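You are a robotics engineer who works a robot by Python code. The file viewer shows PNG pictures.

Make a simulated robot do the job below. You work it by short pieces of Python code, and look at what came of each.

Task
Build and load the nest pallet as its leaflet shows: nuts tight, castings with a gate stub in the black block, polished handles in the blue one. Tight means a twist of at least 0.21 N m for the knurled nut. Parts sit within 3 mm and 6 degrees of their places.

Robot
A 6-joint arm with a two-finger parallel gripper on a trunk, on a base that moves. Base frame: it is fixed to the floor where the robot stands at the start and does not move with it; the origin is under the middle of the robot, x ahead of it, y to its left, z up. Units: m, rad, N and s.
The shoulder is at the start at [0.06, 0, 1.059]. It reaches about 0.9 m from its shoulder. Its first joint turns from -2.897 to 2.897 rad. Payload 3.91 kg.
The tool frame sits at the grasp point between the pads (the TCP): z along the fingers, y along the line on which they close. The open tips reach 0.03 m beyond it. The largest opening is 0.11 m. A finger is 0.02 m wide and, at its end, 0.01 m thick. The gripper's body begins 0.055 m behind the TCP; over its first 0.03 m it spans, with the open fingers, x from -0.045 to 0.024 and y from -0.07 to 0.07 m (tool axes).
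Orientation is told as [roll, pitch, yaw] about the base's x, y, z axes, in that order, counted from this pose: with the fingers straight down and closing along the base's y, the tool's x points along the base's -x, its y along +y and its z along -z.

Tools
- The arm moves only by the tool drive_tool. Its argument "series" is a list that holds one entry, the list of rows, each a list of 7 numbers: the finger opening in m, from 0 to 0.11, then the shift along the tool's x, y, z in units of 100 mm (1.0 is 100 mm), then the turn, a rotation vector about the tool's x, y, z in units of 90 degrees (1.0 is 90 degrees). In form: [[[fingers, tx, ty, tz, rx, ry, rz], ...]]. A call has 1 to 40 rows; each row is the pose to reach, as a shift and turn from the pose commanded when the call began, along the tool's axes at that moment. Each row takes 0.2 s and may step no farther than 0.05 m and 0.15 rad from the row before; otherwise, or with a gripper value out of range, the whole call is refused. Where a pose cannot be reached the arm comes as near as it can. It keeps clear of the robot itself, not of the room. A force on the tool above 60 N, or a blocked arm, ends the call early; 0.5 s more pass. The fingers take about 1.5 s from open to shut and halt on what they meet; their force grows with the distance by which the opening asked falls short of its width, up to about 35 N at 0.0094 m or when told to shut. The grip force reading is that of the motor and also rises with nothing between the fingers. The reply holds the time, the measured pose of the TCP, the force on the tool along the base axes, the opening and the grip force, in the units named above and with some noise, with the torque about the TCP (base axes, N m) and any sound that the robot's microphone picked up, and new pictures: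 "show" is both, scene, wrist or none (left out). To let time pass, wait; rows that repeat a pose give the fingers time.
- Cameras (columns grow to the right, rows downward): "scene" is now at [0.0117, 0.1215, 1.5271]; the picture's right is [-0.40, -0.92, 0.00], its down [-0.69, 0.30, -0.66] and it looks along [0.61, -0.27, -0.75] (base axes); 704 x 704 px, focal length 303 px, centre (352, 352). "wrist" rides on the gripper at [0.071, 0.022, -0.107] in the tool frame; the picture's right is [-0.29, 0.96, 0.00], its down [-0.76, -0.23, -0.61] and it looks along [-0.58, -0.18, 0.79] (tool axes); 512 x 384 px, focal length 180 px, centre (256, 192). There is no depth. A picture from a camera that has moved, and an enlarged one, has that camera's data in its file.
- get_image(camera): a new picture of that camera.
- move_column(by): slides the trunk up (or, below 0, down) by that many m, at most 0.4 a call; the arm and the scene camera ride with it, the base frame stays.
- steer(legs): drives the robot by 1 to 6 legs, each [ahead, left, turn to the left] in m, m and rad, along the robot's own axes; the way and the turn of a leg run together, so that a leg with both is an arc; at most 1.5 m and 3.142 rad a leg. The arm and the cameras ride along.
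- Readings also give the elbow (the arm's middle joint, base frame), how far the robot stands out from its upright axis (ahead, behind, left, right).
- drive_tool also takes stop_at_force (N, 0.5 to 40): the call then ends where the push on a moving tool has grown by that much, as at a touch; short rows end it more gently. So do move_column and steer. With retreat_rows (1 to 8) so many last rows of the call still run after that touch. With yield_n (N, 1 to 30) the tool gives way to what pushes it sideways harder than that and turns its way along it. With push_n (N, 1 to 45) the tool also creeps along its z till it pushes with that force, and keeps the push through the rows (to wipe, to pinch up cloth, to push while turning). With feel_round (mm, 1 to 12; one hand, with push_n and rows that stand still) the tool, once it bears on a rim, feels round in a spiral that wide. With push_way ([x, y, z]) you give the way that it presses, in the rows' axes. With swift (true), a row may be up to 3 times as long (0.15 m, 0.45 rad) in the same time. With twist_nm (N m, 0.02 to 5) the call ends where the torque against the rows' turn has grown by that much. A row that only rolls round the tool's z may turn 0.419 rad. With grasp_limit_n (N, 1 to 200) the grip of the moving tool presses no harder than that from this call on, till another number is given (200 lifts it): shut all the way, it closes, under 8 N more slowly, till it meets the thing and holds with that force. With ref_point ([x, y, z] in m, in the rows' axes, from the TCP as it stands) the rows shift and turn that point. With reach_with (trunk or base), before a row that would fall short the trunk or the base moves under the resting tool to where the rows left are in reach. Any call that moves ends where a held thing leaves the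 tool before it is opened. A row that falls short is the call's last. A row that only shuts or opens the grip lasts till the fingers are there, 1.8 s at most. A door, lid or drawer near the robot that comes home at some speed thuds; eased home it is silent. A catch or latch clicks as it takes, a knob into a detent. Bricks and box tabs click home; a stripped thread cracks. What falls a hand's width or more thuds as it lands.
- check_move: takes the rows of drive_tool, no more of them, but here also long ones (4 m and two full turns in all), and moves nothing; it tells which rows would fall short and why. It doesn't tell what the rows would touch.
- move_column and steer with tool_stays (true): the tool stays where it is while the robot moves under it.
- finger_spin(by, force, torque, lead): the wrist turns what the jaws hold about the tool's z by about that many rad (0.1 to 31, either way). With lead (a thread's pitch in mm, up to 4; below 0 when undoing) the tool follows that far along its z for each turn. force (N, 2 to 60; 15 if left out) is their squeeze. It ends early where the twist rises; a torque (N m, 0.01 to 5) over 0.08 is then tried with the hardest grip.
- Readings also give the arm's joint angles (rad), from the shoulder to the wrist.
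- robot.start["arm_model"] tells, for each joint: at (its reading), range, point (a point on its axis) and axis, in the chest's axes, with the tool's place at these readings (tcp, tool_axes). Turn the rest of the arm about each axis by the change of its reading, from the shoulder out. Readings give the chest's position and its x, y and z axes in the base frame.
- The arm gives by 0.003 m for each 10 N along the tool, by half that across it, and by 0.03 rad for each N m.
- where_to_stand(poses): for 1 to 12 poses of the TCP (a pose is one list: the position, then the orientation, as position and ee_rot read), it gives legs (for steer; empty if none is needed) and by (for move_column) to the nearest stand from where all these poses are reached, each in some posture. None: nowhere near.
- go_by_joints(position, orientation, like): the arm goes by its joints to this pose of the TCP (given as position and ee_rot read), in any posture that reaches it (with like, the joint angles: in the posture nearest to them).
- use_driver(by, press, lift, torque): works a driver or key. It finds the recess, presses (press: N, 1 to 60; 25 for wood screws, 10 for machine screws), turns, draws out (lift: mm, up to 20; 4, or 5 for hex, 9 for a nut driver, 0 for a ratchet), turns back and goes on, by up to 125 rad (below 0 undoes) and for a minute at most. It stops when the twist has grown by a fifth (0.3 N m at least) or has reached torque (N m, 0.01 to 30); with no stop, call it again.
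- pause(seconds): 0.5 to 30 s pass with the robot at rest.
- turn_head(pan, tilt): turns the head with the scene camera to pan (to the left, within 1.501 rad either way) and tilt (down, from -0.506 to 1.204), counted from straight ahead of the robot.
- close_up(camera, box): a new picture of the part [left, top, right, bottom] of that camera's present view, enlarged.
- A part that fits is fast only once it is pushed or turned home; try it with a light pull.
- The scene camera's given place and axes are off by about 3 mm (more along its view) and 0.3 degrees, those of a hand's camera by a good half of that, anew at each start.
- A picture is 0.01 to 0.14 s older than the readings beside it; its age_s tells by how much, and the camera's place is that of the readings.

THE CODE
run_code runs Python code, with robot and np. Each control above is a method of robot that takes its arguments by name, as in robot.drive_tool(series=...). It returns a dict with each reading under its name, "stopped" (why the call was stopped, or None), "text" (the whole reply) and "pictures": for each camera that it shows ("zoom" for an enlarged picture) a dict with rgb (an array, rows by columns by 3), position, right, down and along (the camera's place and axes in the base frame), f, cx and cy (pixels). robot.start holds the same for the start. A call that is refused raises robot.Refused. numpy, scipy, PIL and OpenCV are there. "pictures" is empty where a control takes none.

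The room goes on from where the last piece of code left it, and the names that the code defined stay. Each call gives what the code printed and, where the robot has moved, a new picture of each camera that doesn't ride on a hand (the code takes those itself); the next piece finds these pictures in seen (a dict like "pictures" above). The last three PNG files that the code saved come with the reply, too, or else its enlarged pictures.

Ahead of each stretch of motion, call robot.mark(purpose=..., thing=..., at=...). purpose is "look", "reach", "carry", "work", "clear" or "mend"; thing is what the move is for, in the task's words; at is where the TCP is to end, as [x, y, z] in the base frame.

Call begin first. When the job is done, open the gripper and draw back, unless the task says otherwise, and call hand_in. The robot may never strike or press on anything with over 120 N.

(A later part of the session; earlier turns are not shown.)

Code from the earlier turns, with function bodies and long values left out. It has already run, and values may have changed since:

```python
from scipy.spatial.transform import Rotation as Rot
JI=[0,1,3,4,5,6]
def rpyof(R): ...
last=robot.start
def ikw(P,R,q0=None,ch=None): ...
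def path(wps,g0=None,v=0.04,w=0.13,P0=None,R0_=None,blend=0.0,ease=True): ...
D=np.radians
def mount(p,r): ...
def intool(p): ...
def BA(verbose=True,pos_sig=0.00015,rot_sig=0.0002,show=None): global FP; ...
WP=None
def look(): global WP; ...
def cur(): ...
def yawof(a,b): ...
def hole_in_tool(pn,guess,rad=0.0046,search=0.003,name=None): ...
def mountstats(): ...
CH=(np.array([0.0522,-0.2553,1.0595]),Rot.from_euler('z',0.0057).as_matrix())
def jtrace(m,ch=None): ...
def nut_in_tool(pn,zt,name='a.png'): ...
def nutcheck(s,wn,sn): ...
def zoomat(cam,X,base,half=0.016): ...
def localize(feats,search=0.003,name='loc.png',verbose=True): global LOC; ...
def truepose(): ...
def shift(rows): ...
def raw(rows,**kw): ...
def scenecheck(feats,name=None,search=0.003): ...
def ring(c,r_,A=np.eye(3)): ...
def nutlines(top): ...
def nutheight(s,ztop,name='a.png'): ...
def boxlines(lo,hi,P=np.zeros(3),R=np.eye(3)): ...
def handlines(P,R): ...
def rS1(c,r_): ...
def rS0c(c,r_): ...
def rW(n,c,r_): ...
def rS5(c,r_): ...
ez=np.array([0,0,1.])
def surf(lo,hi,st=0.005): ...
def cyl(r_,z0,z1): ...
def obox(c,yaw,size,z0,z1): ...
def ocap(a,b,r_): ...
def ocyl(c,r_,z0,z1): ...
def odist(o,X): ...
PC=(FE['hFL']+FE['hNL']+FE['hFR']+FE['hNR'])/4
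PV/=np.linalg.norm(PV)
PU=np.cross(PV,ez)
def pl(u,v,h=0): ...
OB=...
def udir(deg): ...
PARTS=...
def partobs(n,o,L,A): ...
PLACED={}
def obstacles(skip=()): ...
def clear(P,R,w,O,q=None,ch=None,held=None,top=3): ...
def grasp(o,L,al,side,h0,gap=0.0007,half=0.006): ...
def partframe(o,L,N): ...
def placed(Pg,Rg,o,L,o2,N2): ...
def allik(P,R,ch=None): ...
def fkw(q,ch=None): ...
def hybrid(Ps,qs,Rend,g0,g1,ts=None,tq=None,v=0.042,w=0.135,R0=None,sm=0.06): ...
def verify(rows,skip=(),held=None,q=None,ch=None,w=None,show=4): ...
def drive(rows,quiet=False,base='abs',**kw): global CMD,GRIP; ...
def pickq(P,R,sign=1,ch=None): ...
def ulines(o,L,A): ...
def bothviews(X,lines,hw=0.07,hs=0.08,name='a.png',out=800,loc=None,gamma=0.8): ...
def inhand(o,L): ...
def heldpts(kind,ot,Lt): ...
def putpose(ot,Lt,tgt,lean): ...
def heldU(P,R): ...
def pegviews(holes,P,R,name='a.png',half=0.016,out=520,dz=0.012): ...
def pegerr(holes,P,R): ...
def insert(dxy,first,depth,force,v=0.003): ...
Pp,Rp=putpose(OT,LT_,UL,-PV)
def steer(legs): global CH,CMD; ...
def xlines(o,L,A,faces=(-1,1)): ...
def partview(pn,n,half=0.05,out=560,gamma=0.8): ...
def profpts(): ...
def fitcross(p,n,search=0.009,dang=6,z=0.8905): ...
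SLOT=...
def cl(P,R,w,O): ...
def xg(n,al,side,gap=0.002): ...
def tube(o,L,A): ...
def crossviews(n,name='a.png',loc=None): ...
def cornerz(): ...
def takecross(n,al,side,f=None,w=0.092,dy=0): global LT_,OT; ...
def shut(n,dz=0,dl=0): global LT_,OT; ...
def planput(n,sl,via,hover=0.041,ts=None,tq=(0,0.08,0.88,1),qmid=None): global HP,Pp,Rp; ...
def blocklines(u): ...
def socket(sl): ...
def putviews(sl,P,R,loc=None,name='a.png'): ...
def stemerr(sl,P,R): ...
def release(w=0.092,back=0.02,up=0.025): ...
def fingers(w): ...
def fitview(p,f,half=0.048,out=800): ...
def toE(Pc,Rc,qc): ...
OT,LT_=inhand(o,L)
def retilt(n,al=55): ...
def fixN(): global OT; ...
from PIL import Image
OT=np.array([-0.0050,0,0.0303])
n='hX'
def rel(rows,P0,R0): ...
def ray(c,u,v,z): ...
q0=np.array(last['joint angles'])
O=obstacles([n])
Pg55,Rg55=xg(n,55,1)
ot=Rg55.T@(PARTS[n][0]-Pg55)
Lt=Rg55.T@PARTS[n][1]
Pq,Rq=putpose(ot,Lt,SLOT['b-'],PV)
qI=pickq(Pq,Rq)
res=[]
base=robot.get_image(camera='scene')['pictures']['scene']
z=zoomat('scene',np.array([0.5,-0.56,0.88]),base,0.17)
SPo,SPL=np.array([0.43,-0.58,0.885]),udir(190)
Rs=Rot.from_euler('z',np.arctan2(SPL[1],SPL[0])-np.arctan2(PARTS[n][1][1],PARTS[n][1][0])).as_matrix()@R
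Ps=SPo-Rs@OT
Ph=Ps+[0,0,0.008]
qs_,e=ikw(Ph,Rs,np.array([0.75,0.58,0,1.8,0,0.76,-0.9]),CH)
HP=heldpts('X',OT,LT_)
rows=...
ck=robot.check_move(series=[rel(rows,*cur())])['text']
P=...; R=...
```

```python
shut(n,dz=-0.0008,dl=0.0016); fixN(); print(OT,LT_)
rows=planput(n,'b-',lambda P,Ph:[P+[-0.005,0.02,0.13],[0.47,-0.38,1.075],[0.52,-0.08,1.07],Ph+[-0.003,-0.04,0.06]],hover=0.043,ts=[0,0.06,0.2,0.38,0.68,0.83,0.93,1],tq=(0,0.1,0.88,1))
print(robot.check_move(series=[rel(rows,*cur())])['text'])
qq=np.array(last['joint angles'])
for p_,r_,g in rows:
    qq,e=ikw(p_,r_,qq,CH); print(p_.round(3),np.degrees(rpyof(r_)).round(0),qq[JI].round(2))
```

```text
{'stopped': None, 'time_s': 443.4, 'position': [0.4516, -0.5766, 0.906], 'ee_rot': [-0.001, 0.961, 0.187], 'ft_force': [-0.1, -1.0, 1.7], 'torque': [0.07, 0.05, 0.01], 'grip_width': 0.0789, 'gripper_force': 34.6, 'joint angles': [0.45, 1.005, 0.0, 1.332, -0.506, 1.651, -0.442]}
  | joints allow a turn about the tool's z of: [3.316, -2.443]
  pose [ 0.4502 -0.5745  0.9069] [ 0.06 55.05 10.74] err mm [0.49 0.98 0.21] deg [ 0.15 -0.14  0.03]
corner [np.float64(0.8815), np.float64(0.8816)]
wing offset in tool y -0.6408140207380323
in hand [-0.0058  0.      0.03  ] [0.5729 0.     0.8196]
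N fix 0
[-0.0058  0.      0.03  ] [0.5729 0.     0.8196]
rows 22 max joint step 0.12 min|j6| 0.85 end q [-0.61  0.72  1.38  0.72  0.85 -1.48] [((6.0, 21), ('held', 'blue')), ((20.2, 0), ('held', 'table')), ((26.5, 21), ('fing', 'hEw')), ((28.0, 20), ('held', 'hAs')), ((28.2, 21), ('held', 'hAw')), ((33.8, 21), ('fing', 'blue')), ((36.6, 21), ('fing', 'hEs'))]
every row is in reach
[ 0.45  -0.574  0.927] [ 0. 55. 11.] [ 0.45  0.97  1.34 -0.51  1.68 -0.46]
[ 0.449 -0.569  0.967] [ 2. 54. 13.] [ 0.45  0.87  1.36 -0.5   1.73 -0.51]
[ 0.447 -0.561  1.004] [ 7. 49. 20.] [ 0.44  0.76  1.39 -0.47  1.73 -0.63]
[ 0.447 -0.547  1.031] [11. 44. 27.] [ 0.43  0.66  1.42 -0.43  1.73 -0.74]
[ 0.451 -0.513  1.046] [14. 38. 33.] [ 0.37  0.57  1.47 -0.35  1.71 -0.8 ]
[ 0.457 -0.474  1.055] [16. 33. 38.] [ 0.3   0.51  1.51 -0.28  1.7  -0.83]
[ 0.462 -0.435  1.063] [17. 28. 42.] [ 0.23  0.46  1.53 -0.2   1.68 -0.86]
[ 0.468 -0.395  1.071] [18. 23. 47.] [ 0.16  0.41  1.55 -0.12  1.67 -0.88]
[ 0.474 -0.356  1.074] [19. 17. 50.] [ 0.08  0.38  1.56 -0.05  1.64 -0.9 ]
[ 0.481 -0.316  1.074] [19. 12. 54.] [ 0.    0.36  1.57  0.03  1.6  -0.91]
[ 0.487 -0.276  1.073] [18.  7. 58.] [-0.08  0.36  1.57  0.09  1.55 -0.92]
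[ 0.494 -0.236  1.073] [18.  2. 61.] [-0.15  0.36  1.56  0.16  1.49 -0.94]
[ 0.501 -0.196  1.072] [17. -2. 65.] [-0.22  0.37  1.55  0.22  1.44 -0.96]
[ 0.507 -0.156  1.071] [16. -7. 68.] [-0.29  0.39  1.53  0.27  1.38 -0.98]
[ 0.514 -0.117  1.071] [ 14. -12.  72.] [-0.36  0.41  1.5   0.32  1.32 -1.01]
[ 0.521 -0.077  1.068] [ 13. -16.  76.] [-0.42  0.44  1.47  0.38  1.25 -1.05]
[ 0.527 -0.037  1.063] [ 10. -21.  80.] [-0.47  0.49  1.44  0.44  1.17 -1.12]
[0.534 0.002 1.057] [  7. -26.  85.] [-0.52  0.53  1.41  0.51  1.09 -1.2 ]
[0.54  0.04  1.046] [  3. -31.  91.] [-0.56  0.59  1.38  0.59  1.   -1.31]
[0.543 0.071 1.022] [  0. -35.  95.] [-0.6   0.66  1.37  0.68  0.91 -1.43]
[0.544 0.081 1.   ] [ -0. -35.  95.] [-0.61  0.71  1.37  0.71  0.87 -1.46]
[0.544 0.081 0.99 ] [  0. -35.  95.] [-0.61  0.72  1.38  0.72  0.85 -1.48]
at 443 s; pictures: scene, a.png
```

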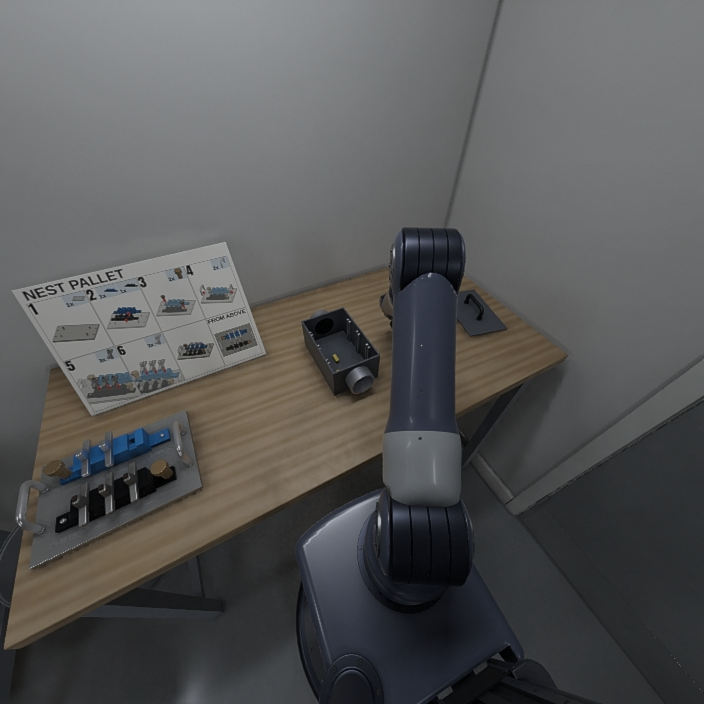

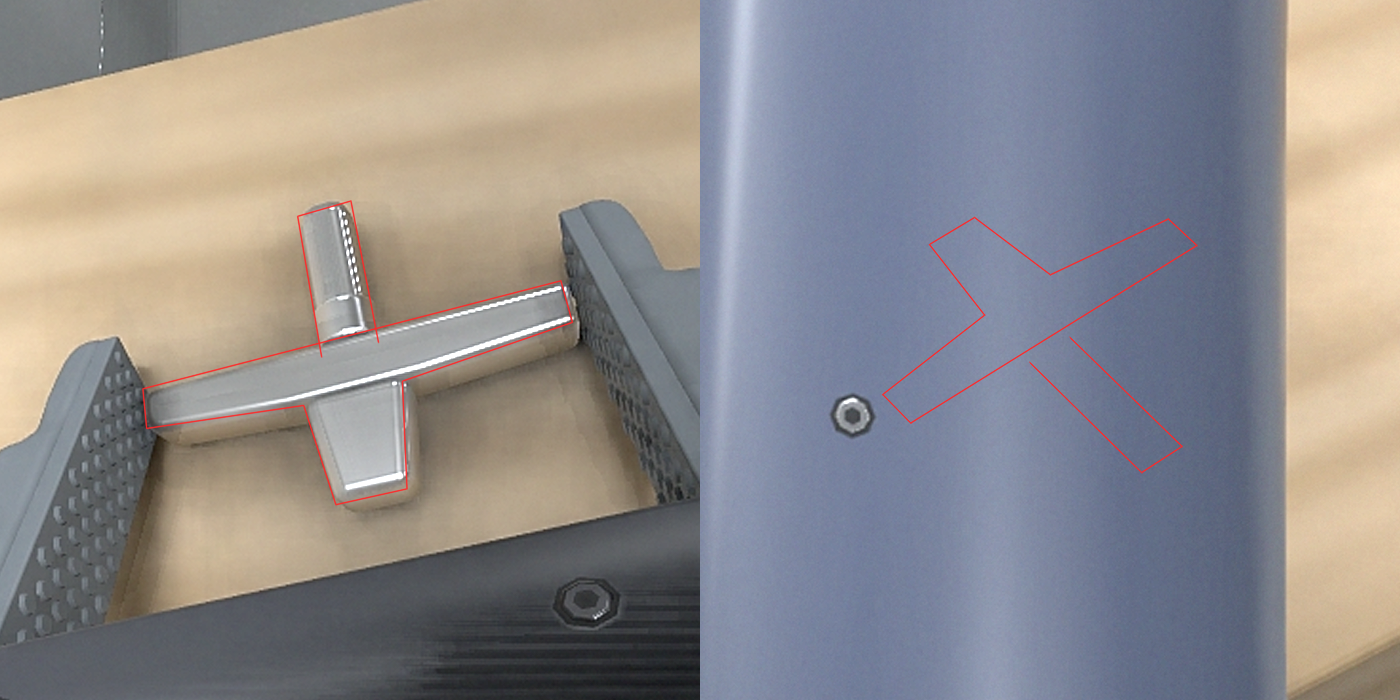

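```python
robot.mark(purpose='carry',thing='last polished handle into the blue block',at=Pp.tolist())
drive(rows)
P,R=cur(); stemerr('b-',P,R); putviews('b-',P,R)
```

```text
{'stopped': None, 'time_s': 448.9, 'position': [0.5446, 0.0779, 0.991], 'ee_rot': [-0.003, -0.608, 1.667], 'ft_force': [0.0, 0.1, -2.4], 'torque': [0.0, -0.05, 0.02], 'grip_width': 0.0789, 'gripper_force': 34.9, 'joint angles': [-0.611, 0.716, 0.0, 1.377, 0.716, 0.852, -1.478]}
  | joints allow a turn about the tool's z of: [4.363, -1.396]
  pose [0.5434 0.0797 0.9898] [  0.03 -34.72  95.48] err mm [-0.58 -0.95 -0.38] deg [-0.23 -0.    0.15]
  tip-socket (u,v,z) [-0.74 -1.1  11.53] base [-0.73 -0.97 42.53] wing yaw 0.15 roll -0.02
at 449 s; pictures: scene, a.png
```

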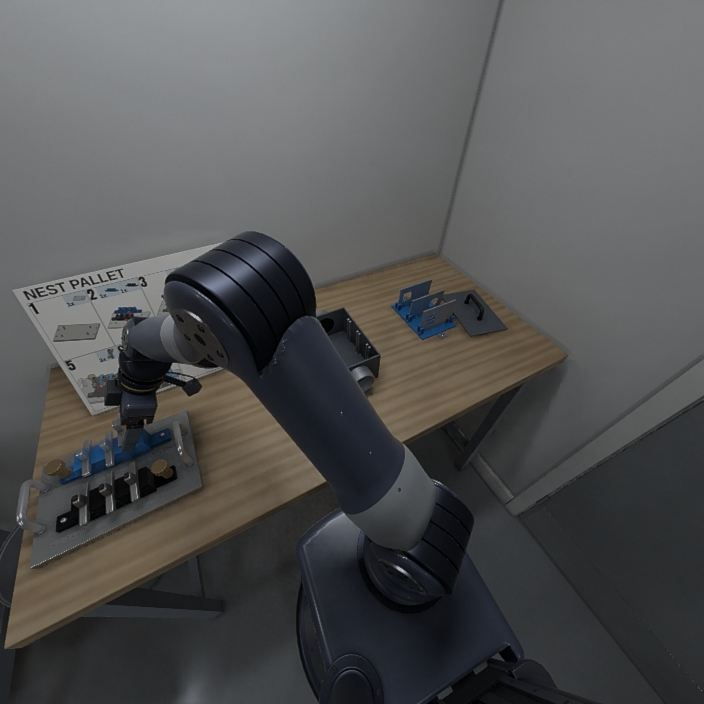

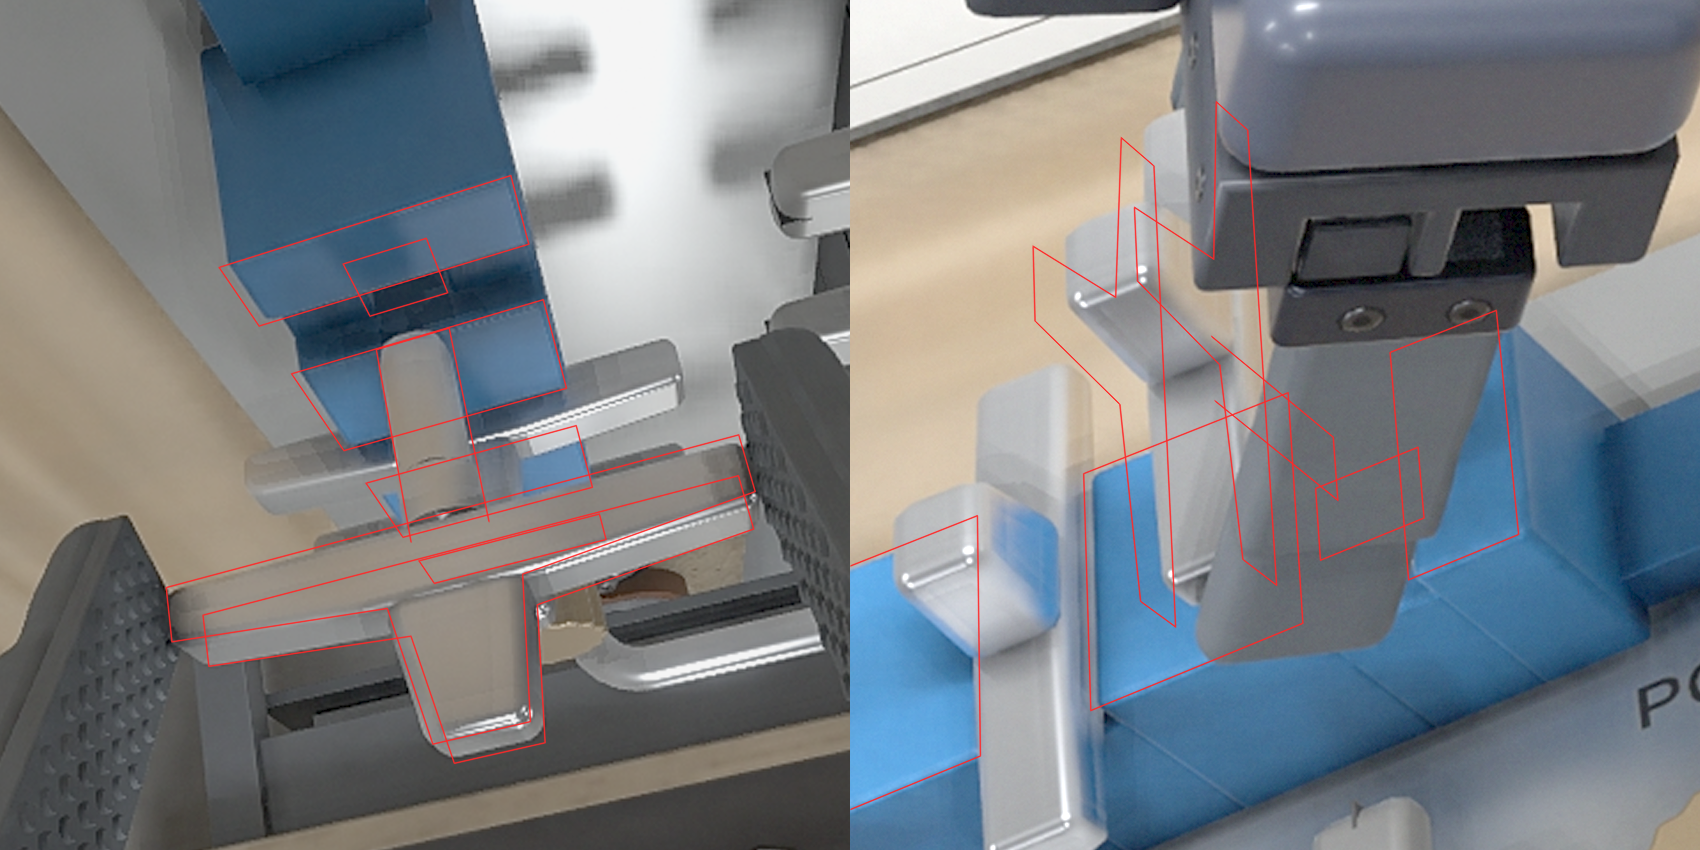

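```python
dxy=(PV*0.0024+PU*0.0002)[:2]
insert(dxy,0.005,0.048,5,v=0.005)
P,R=cur(); stemerr('b-',P,R); putviews('b-',P,R)
```

```text
{'stopped': "stopped in row 11: the force on the tool changed by as much as was asked; the commanded pose now lies on the row's line, as far along as the tool got", 'time_s': 451.8, 'position': [0.5446, 0.0817, 0.9472], 'ee_rot': [-0.003, -0.608, 1.667], 'ft_force': [-2.2, -0.7, 0.6], 'torque': [-0.01, -0.01, 0.01], 'grip_width': 0.0789, 'gripper_force': 34.6, 'joint angles': [-0.614, 0.794, 0.0, 1.395, 0.777, 0.78, -1.564]}
  | joints allow a turn about the tool's z of: [4.538, -1.396]
  pose [0.5441 0.0826 0.9475] [ -0.01 -34.66  95.43] err mm [0.7  0.53 5.68] deg [-0.06 -0.04 -0.07]
  tip-socket (u,v,z) [  0.25   1.71 -30.81] base [0.25 1.87 0.19] wing yaw 0.09 roll 0.01
at 452 s; pictures: scene, a.png
```

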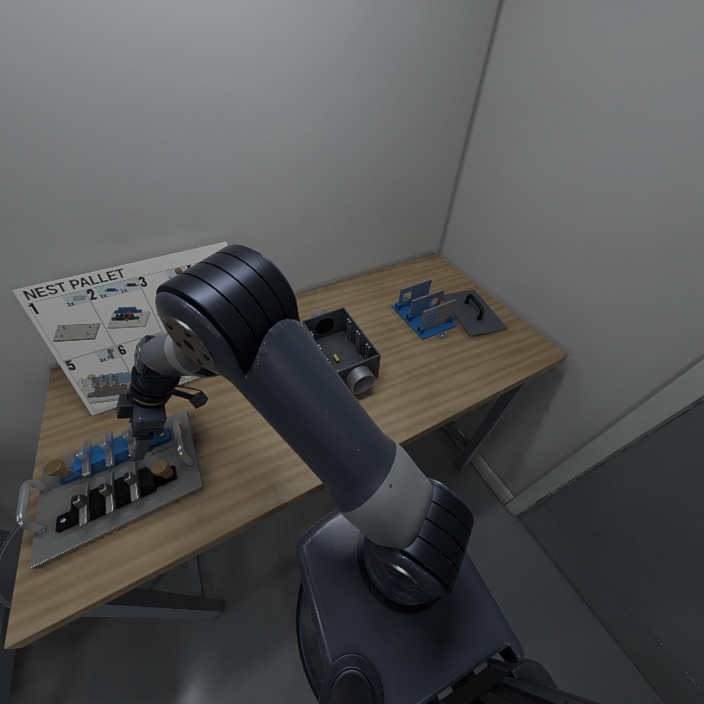

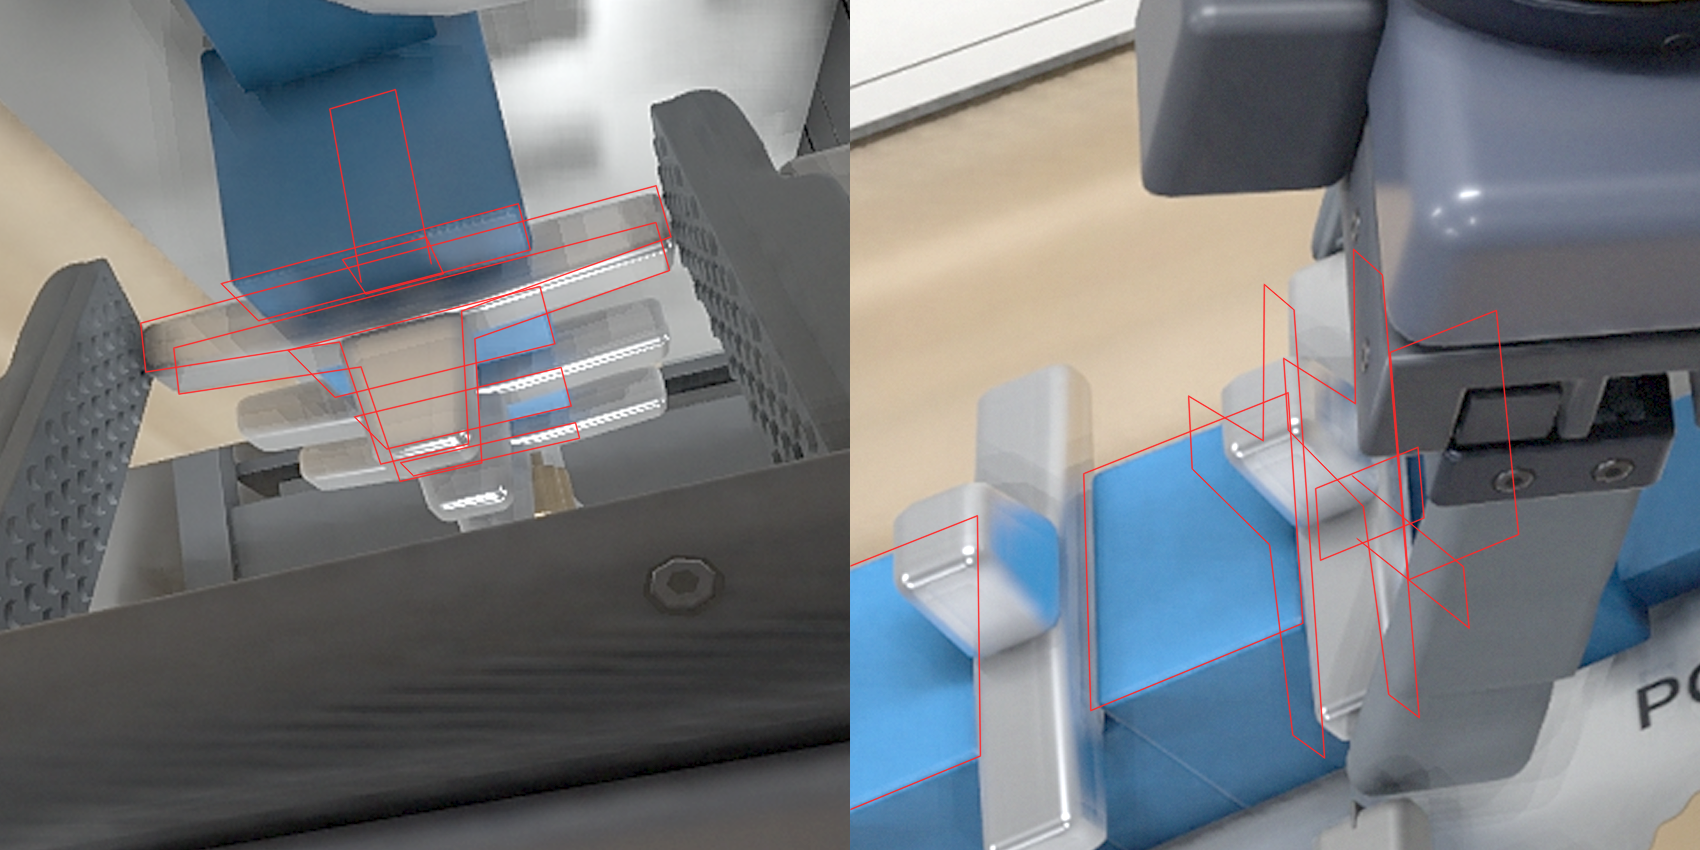

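```python
PLACED['hX']=SLOT['b-']; PARTS.pop('hX')
P,R=cur(); rowsA=release(w=0.084,back=0.012,up=0.035)
Pe=np.array([0.51,-0.06,1.10])
rowsB=path([(rowsA[-1][0]+[0,-0.025,0.05],R,0.09),(Pe,R,0.10)],P0=rowsA[-1][0],R0_=R,g0=0.084,v=0.035,blend=0.6)
rows=rowsA+rowsB; verify(rows,['hX'],show=6)
robot.mark(purpose='clear',thing='the loaded nest pallet',at=Pe.tolist())
drive(rows,base='rel')
base=robot.get_image(camera='scene')['pictures']['scene']
z=zoomat('scene',np.r_[PC[:2],0.92],base,0.16); Image.fromarray((255*(z['rgb']/255.)**0.6).astype('uint8')).resize((1100,1100),Image.LANCZOS).save('a.png')
Image.fromarray(WP['rgb']).resize((1024,768),Image.LANCZOS).save('w.png')
```

```text
rows 12 max joint step 0.06 min|j6| 0.78 end q [-0.37  0.33  1.59  0.65  1.12 -1.55] [((2.7, 0), ('fing', 'hEw')), ((16.8, 0), ('fing', 'black')), ((21.7, 0), ('fing', 'blue')), ((23.6, 0), ('fing', 'plate')), ((25.4, 0), ('fing', 'nut2')), ((28.8, 0), ('fing', 'hAw'))]
{'stopped': None, 'time_s': 455.1, 'position': [0.5092, -0.0618, 1.0978], 'ee_rot': [-0.004, -0.608, 1.664], 'ft_force': [-0.2, -0.4, -0.2], 'torque': [-0.02, 0.0, -0.02], 'grip_width': 0.0993, 'gripper_force': 0.0, 'joint angles': [-0.372, 0.332, 0.0, 1.6, 0.656, 1.11, -1.553]}
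  | joints allow a turn about the tool's z of: [4.538, -1.396]
  pose [ 0.509  -0.0608  1.097 ] [ -0.15 -34.84  95.25] err mm [-0.98 -0.77 -2.95] deg [ 0.19 -0.09 -0.26]
at 455 s; pictures: scene, a.png, w.png
```

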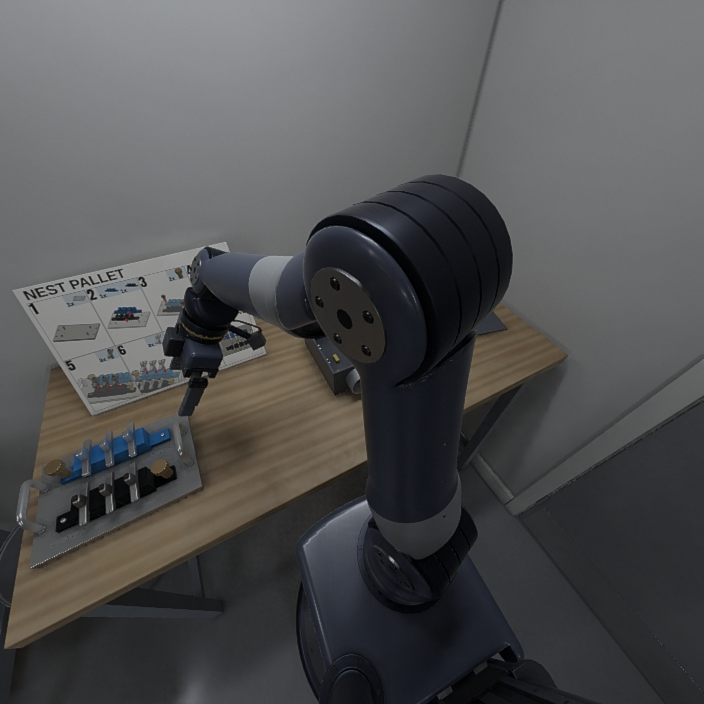

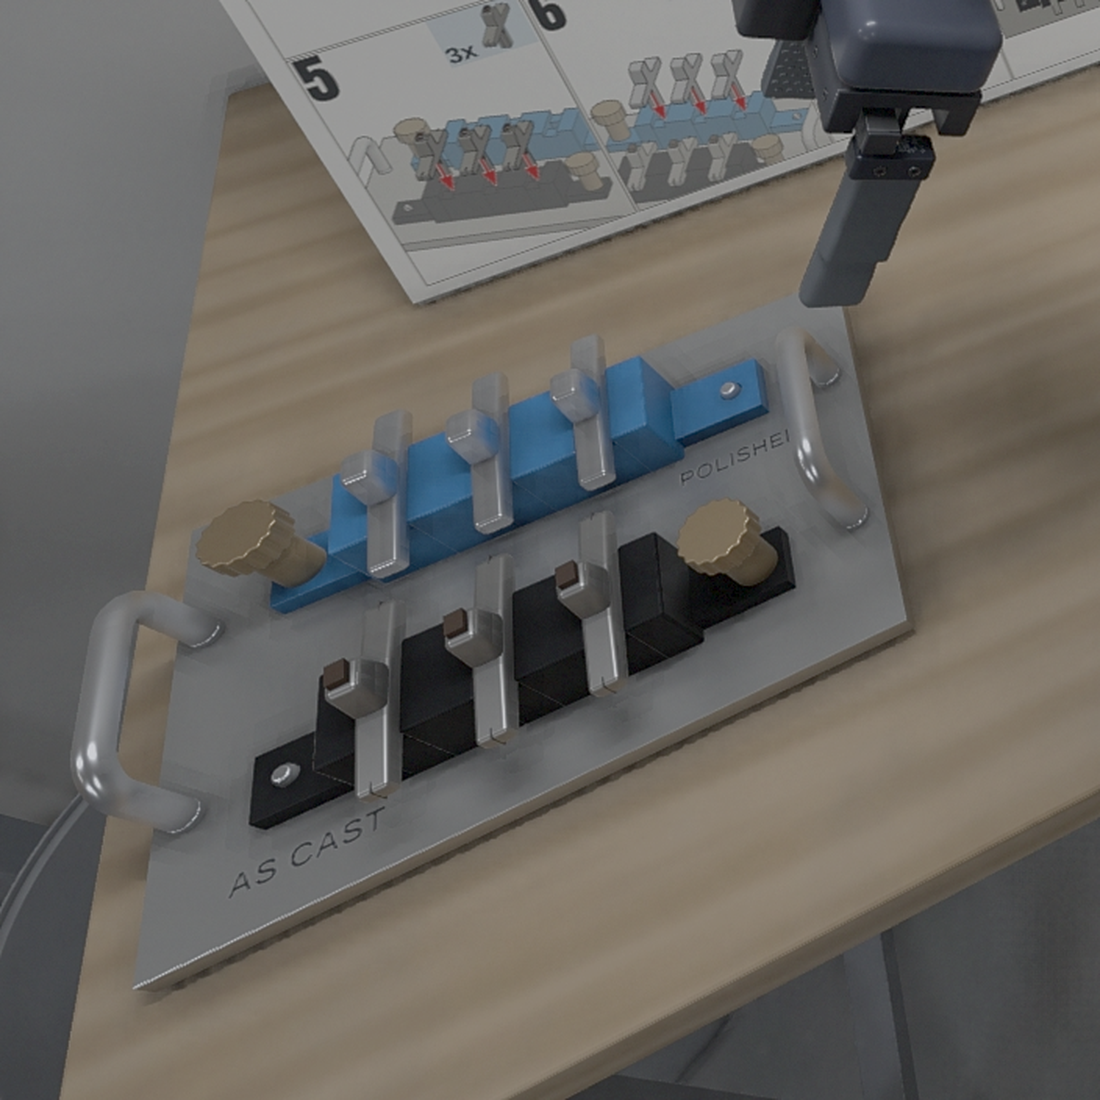

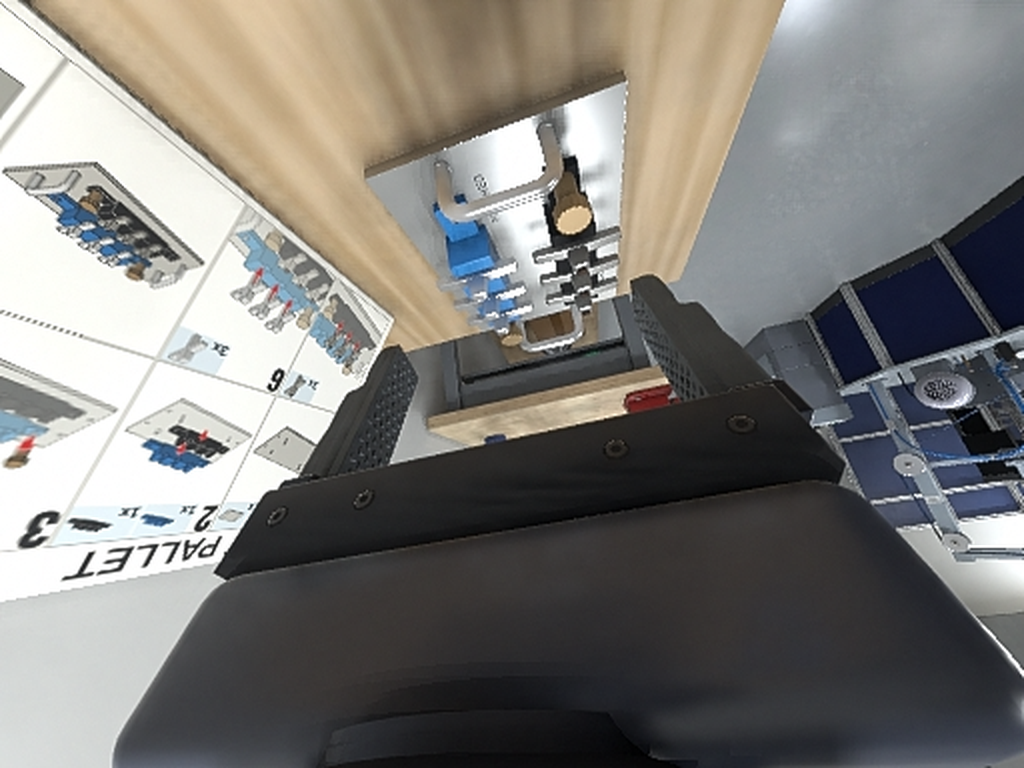

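```python
look()
L1=blocklines(0.047)+blocklines(-0.047)
for s in SLOT: L1=L1+xlines(SLOT[s],-ez,PU)
bothviews(np.r_[PC[:2],0.93],L1,hw=0.095,hs=0.095,out=950,gamma=0.7,name='a.png')
z=robot.close_up(camera='wrist',box=[0,60,200,210])['pictures']['zoom']
Image.fromarray(z['rgb']).resize((1024,768),Image.LANCZOS).rotate(180).save('b.png')
z=robot.close_up(camera='scene',box=[205,305,275,375])['pictures']['zoom']
Image.fromarray((255*(z['rgb']/255.)**0.7).astype('uint8')).save('c.png')
```

```text
at 455 s; pictures: a.png, b.png, c.png
```

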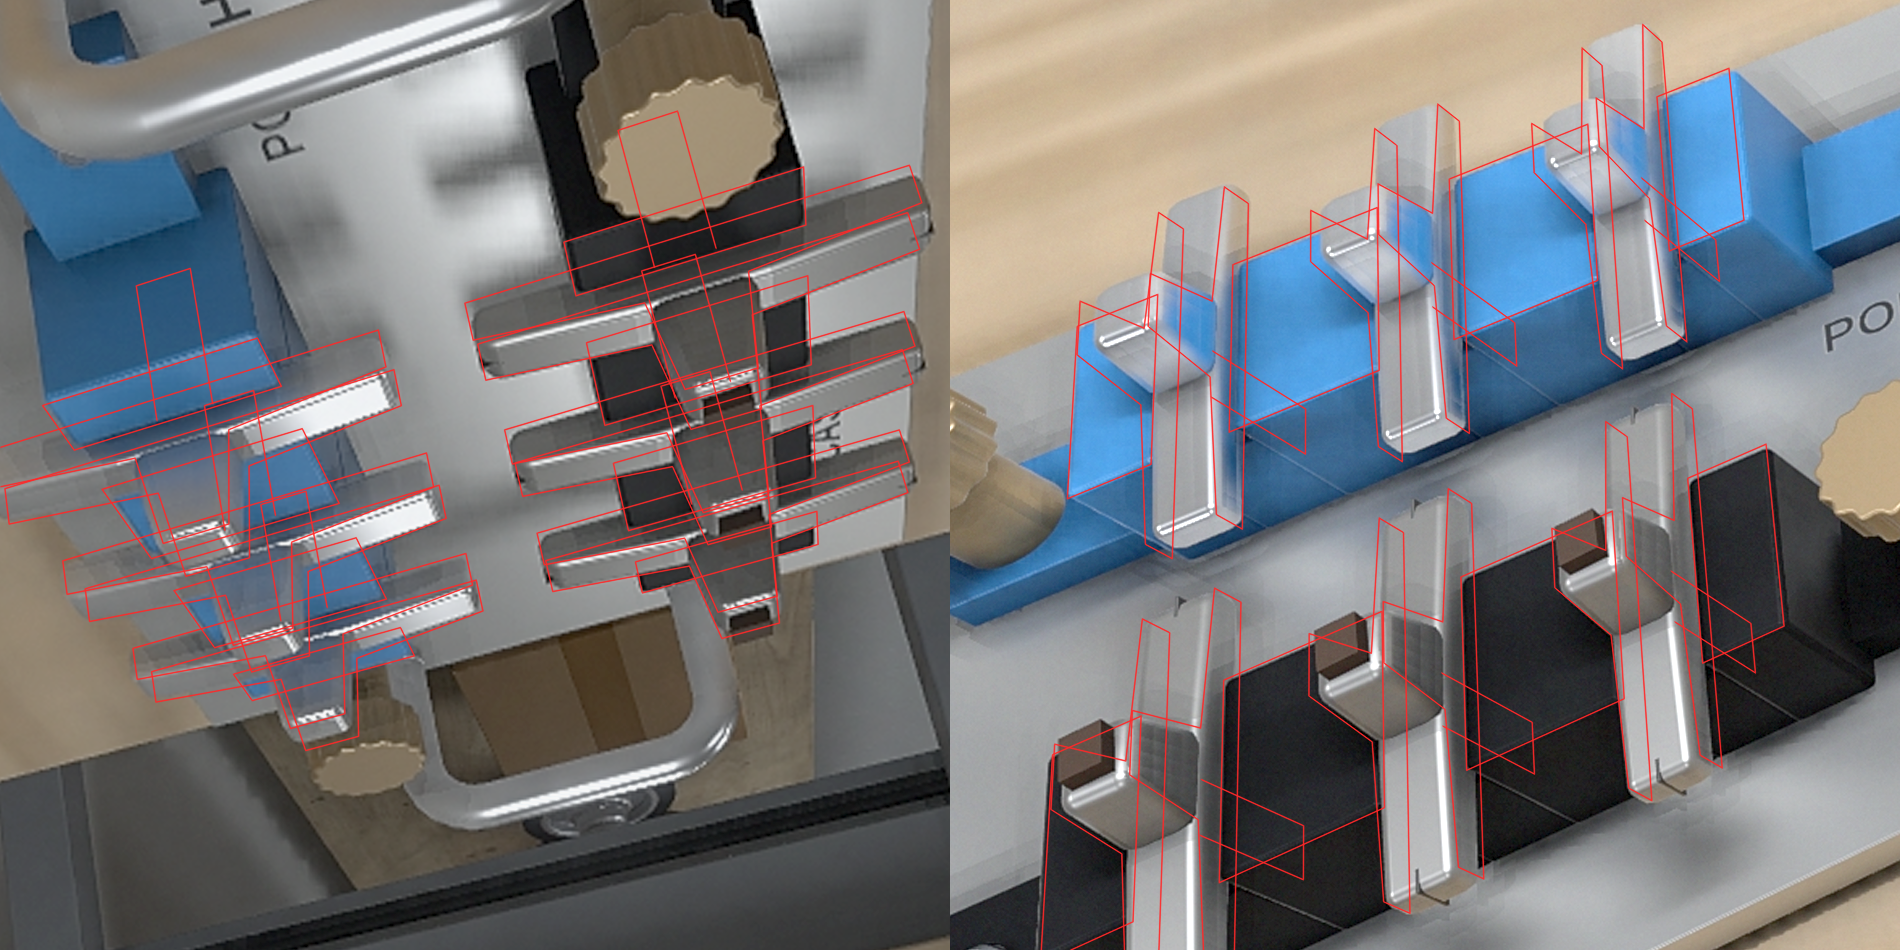

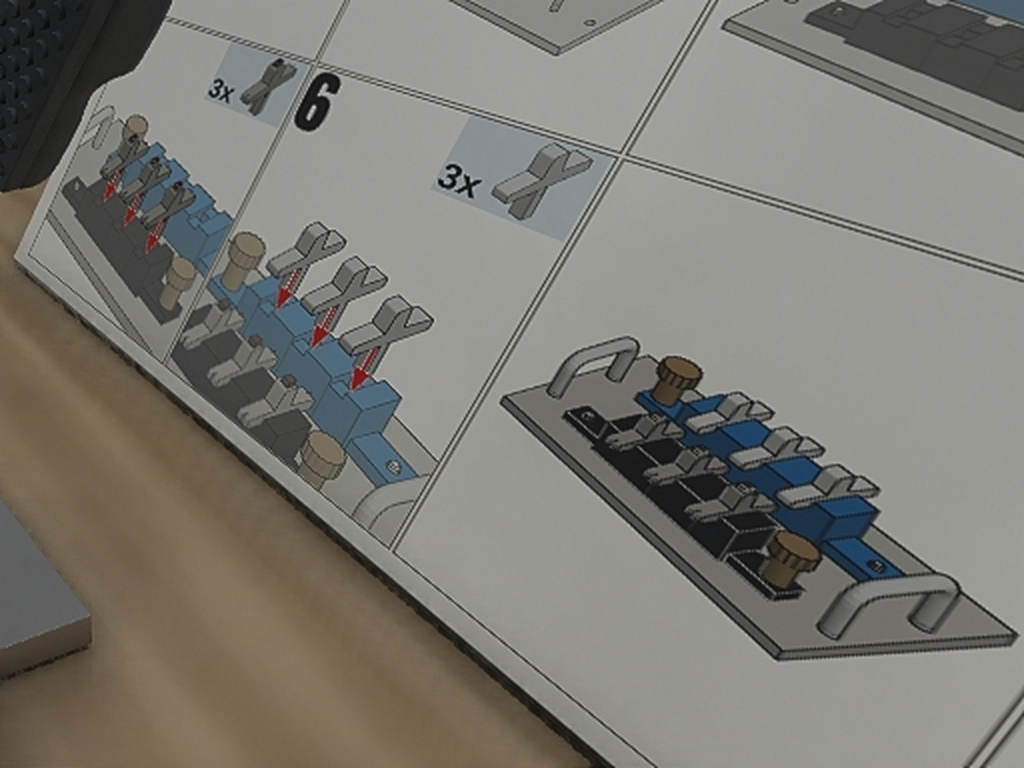

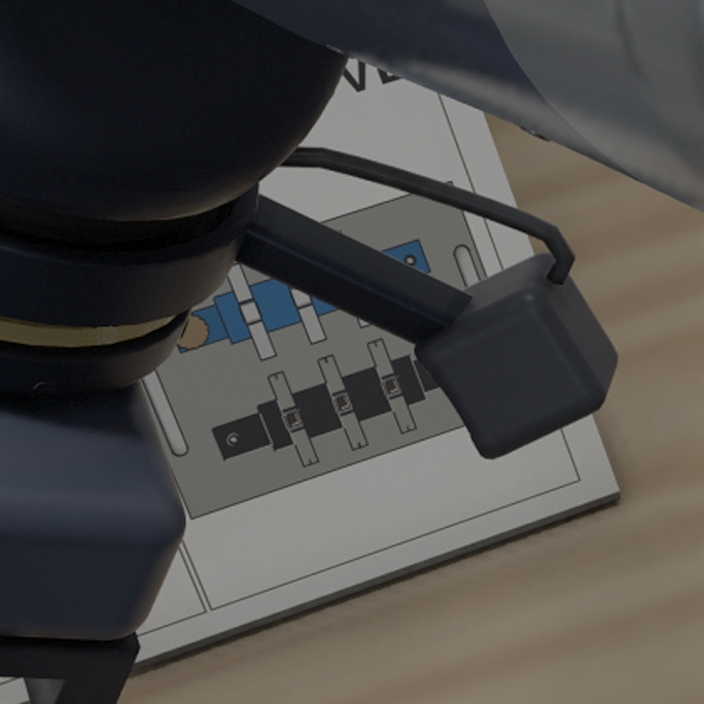

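Request:
hand_in()

```text
Handed in.
```

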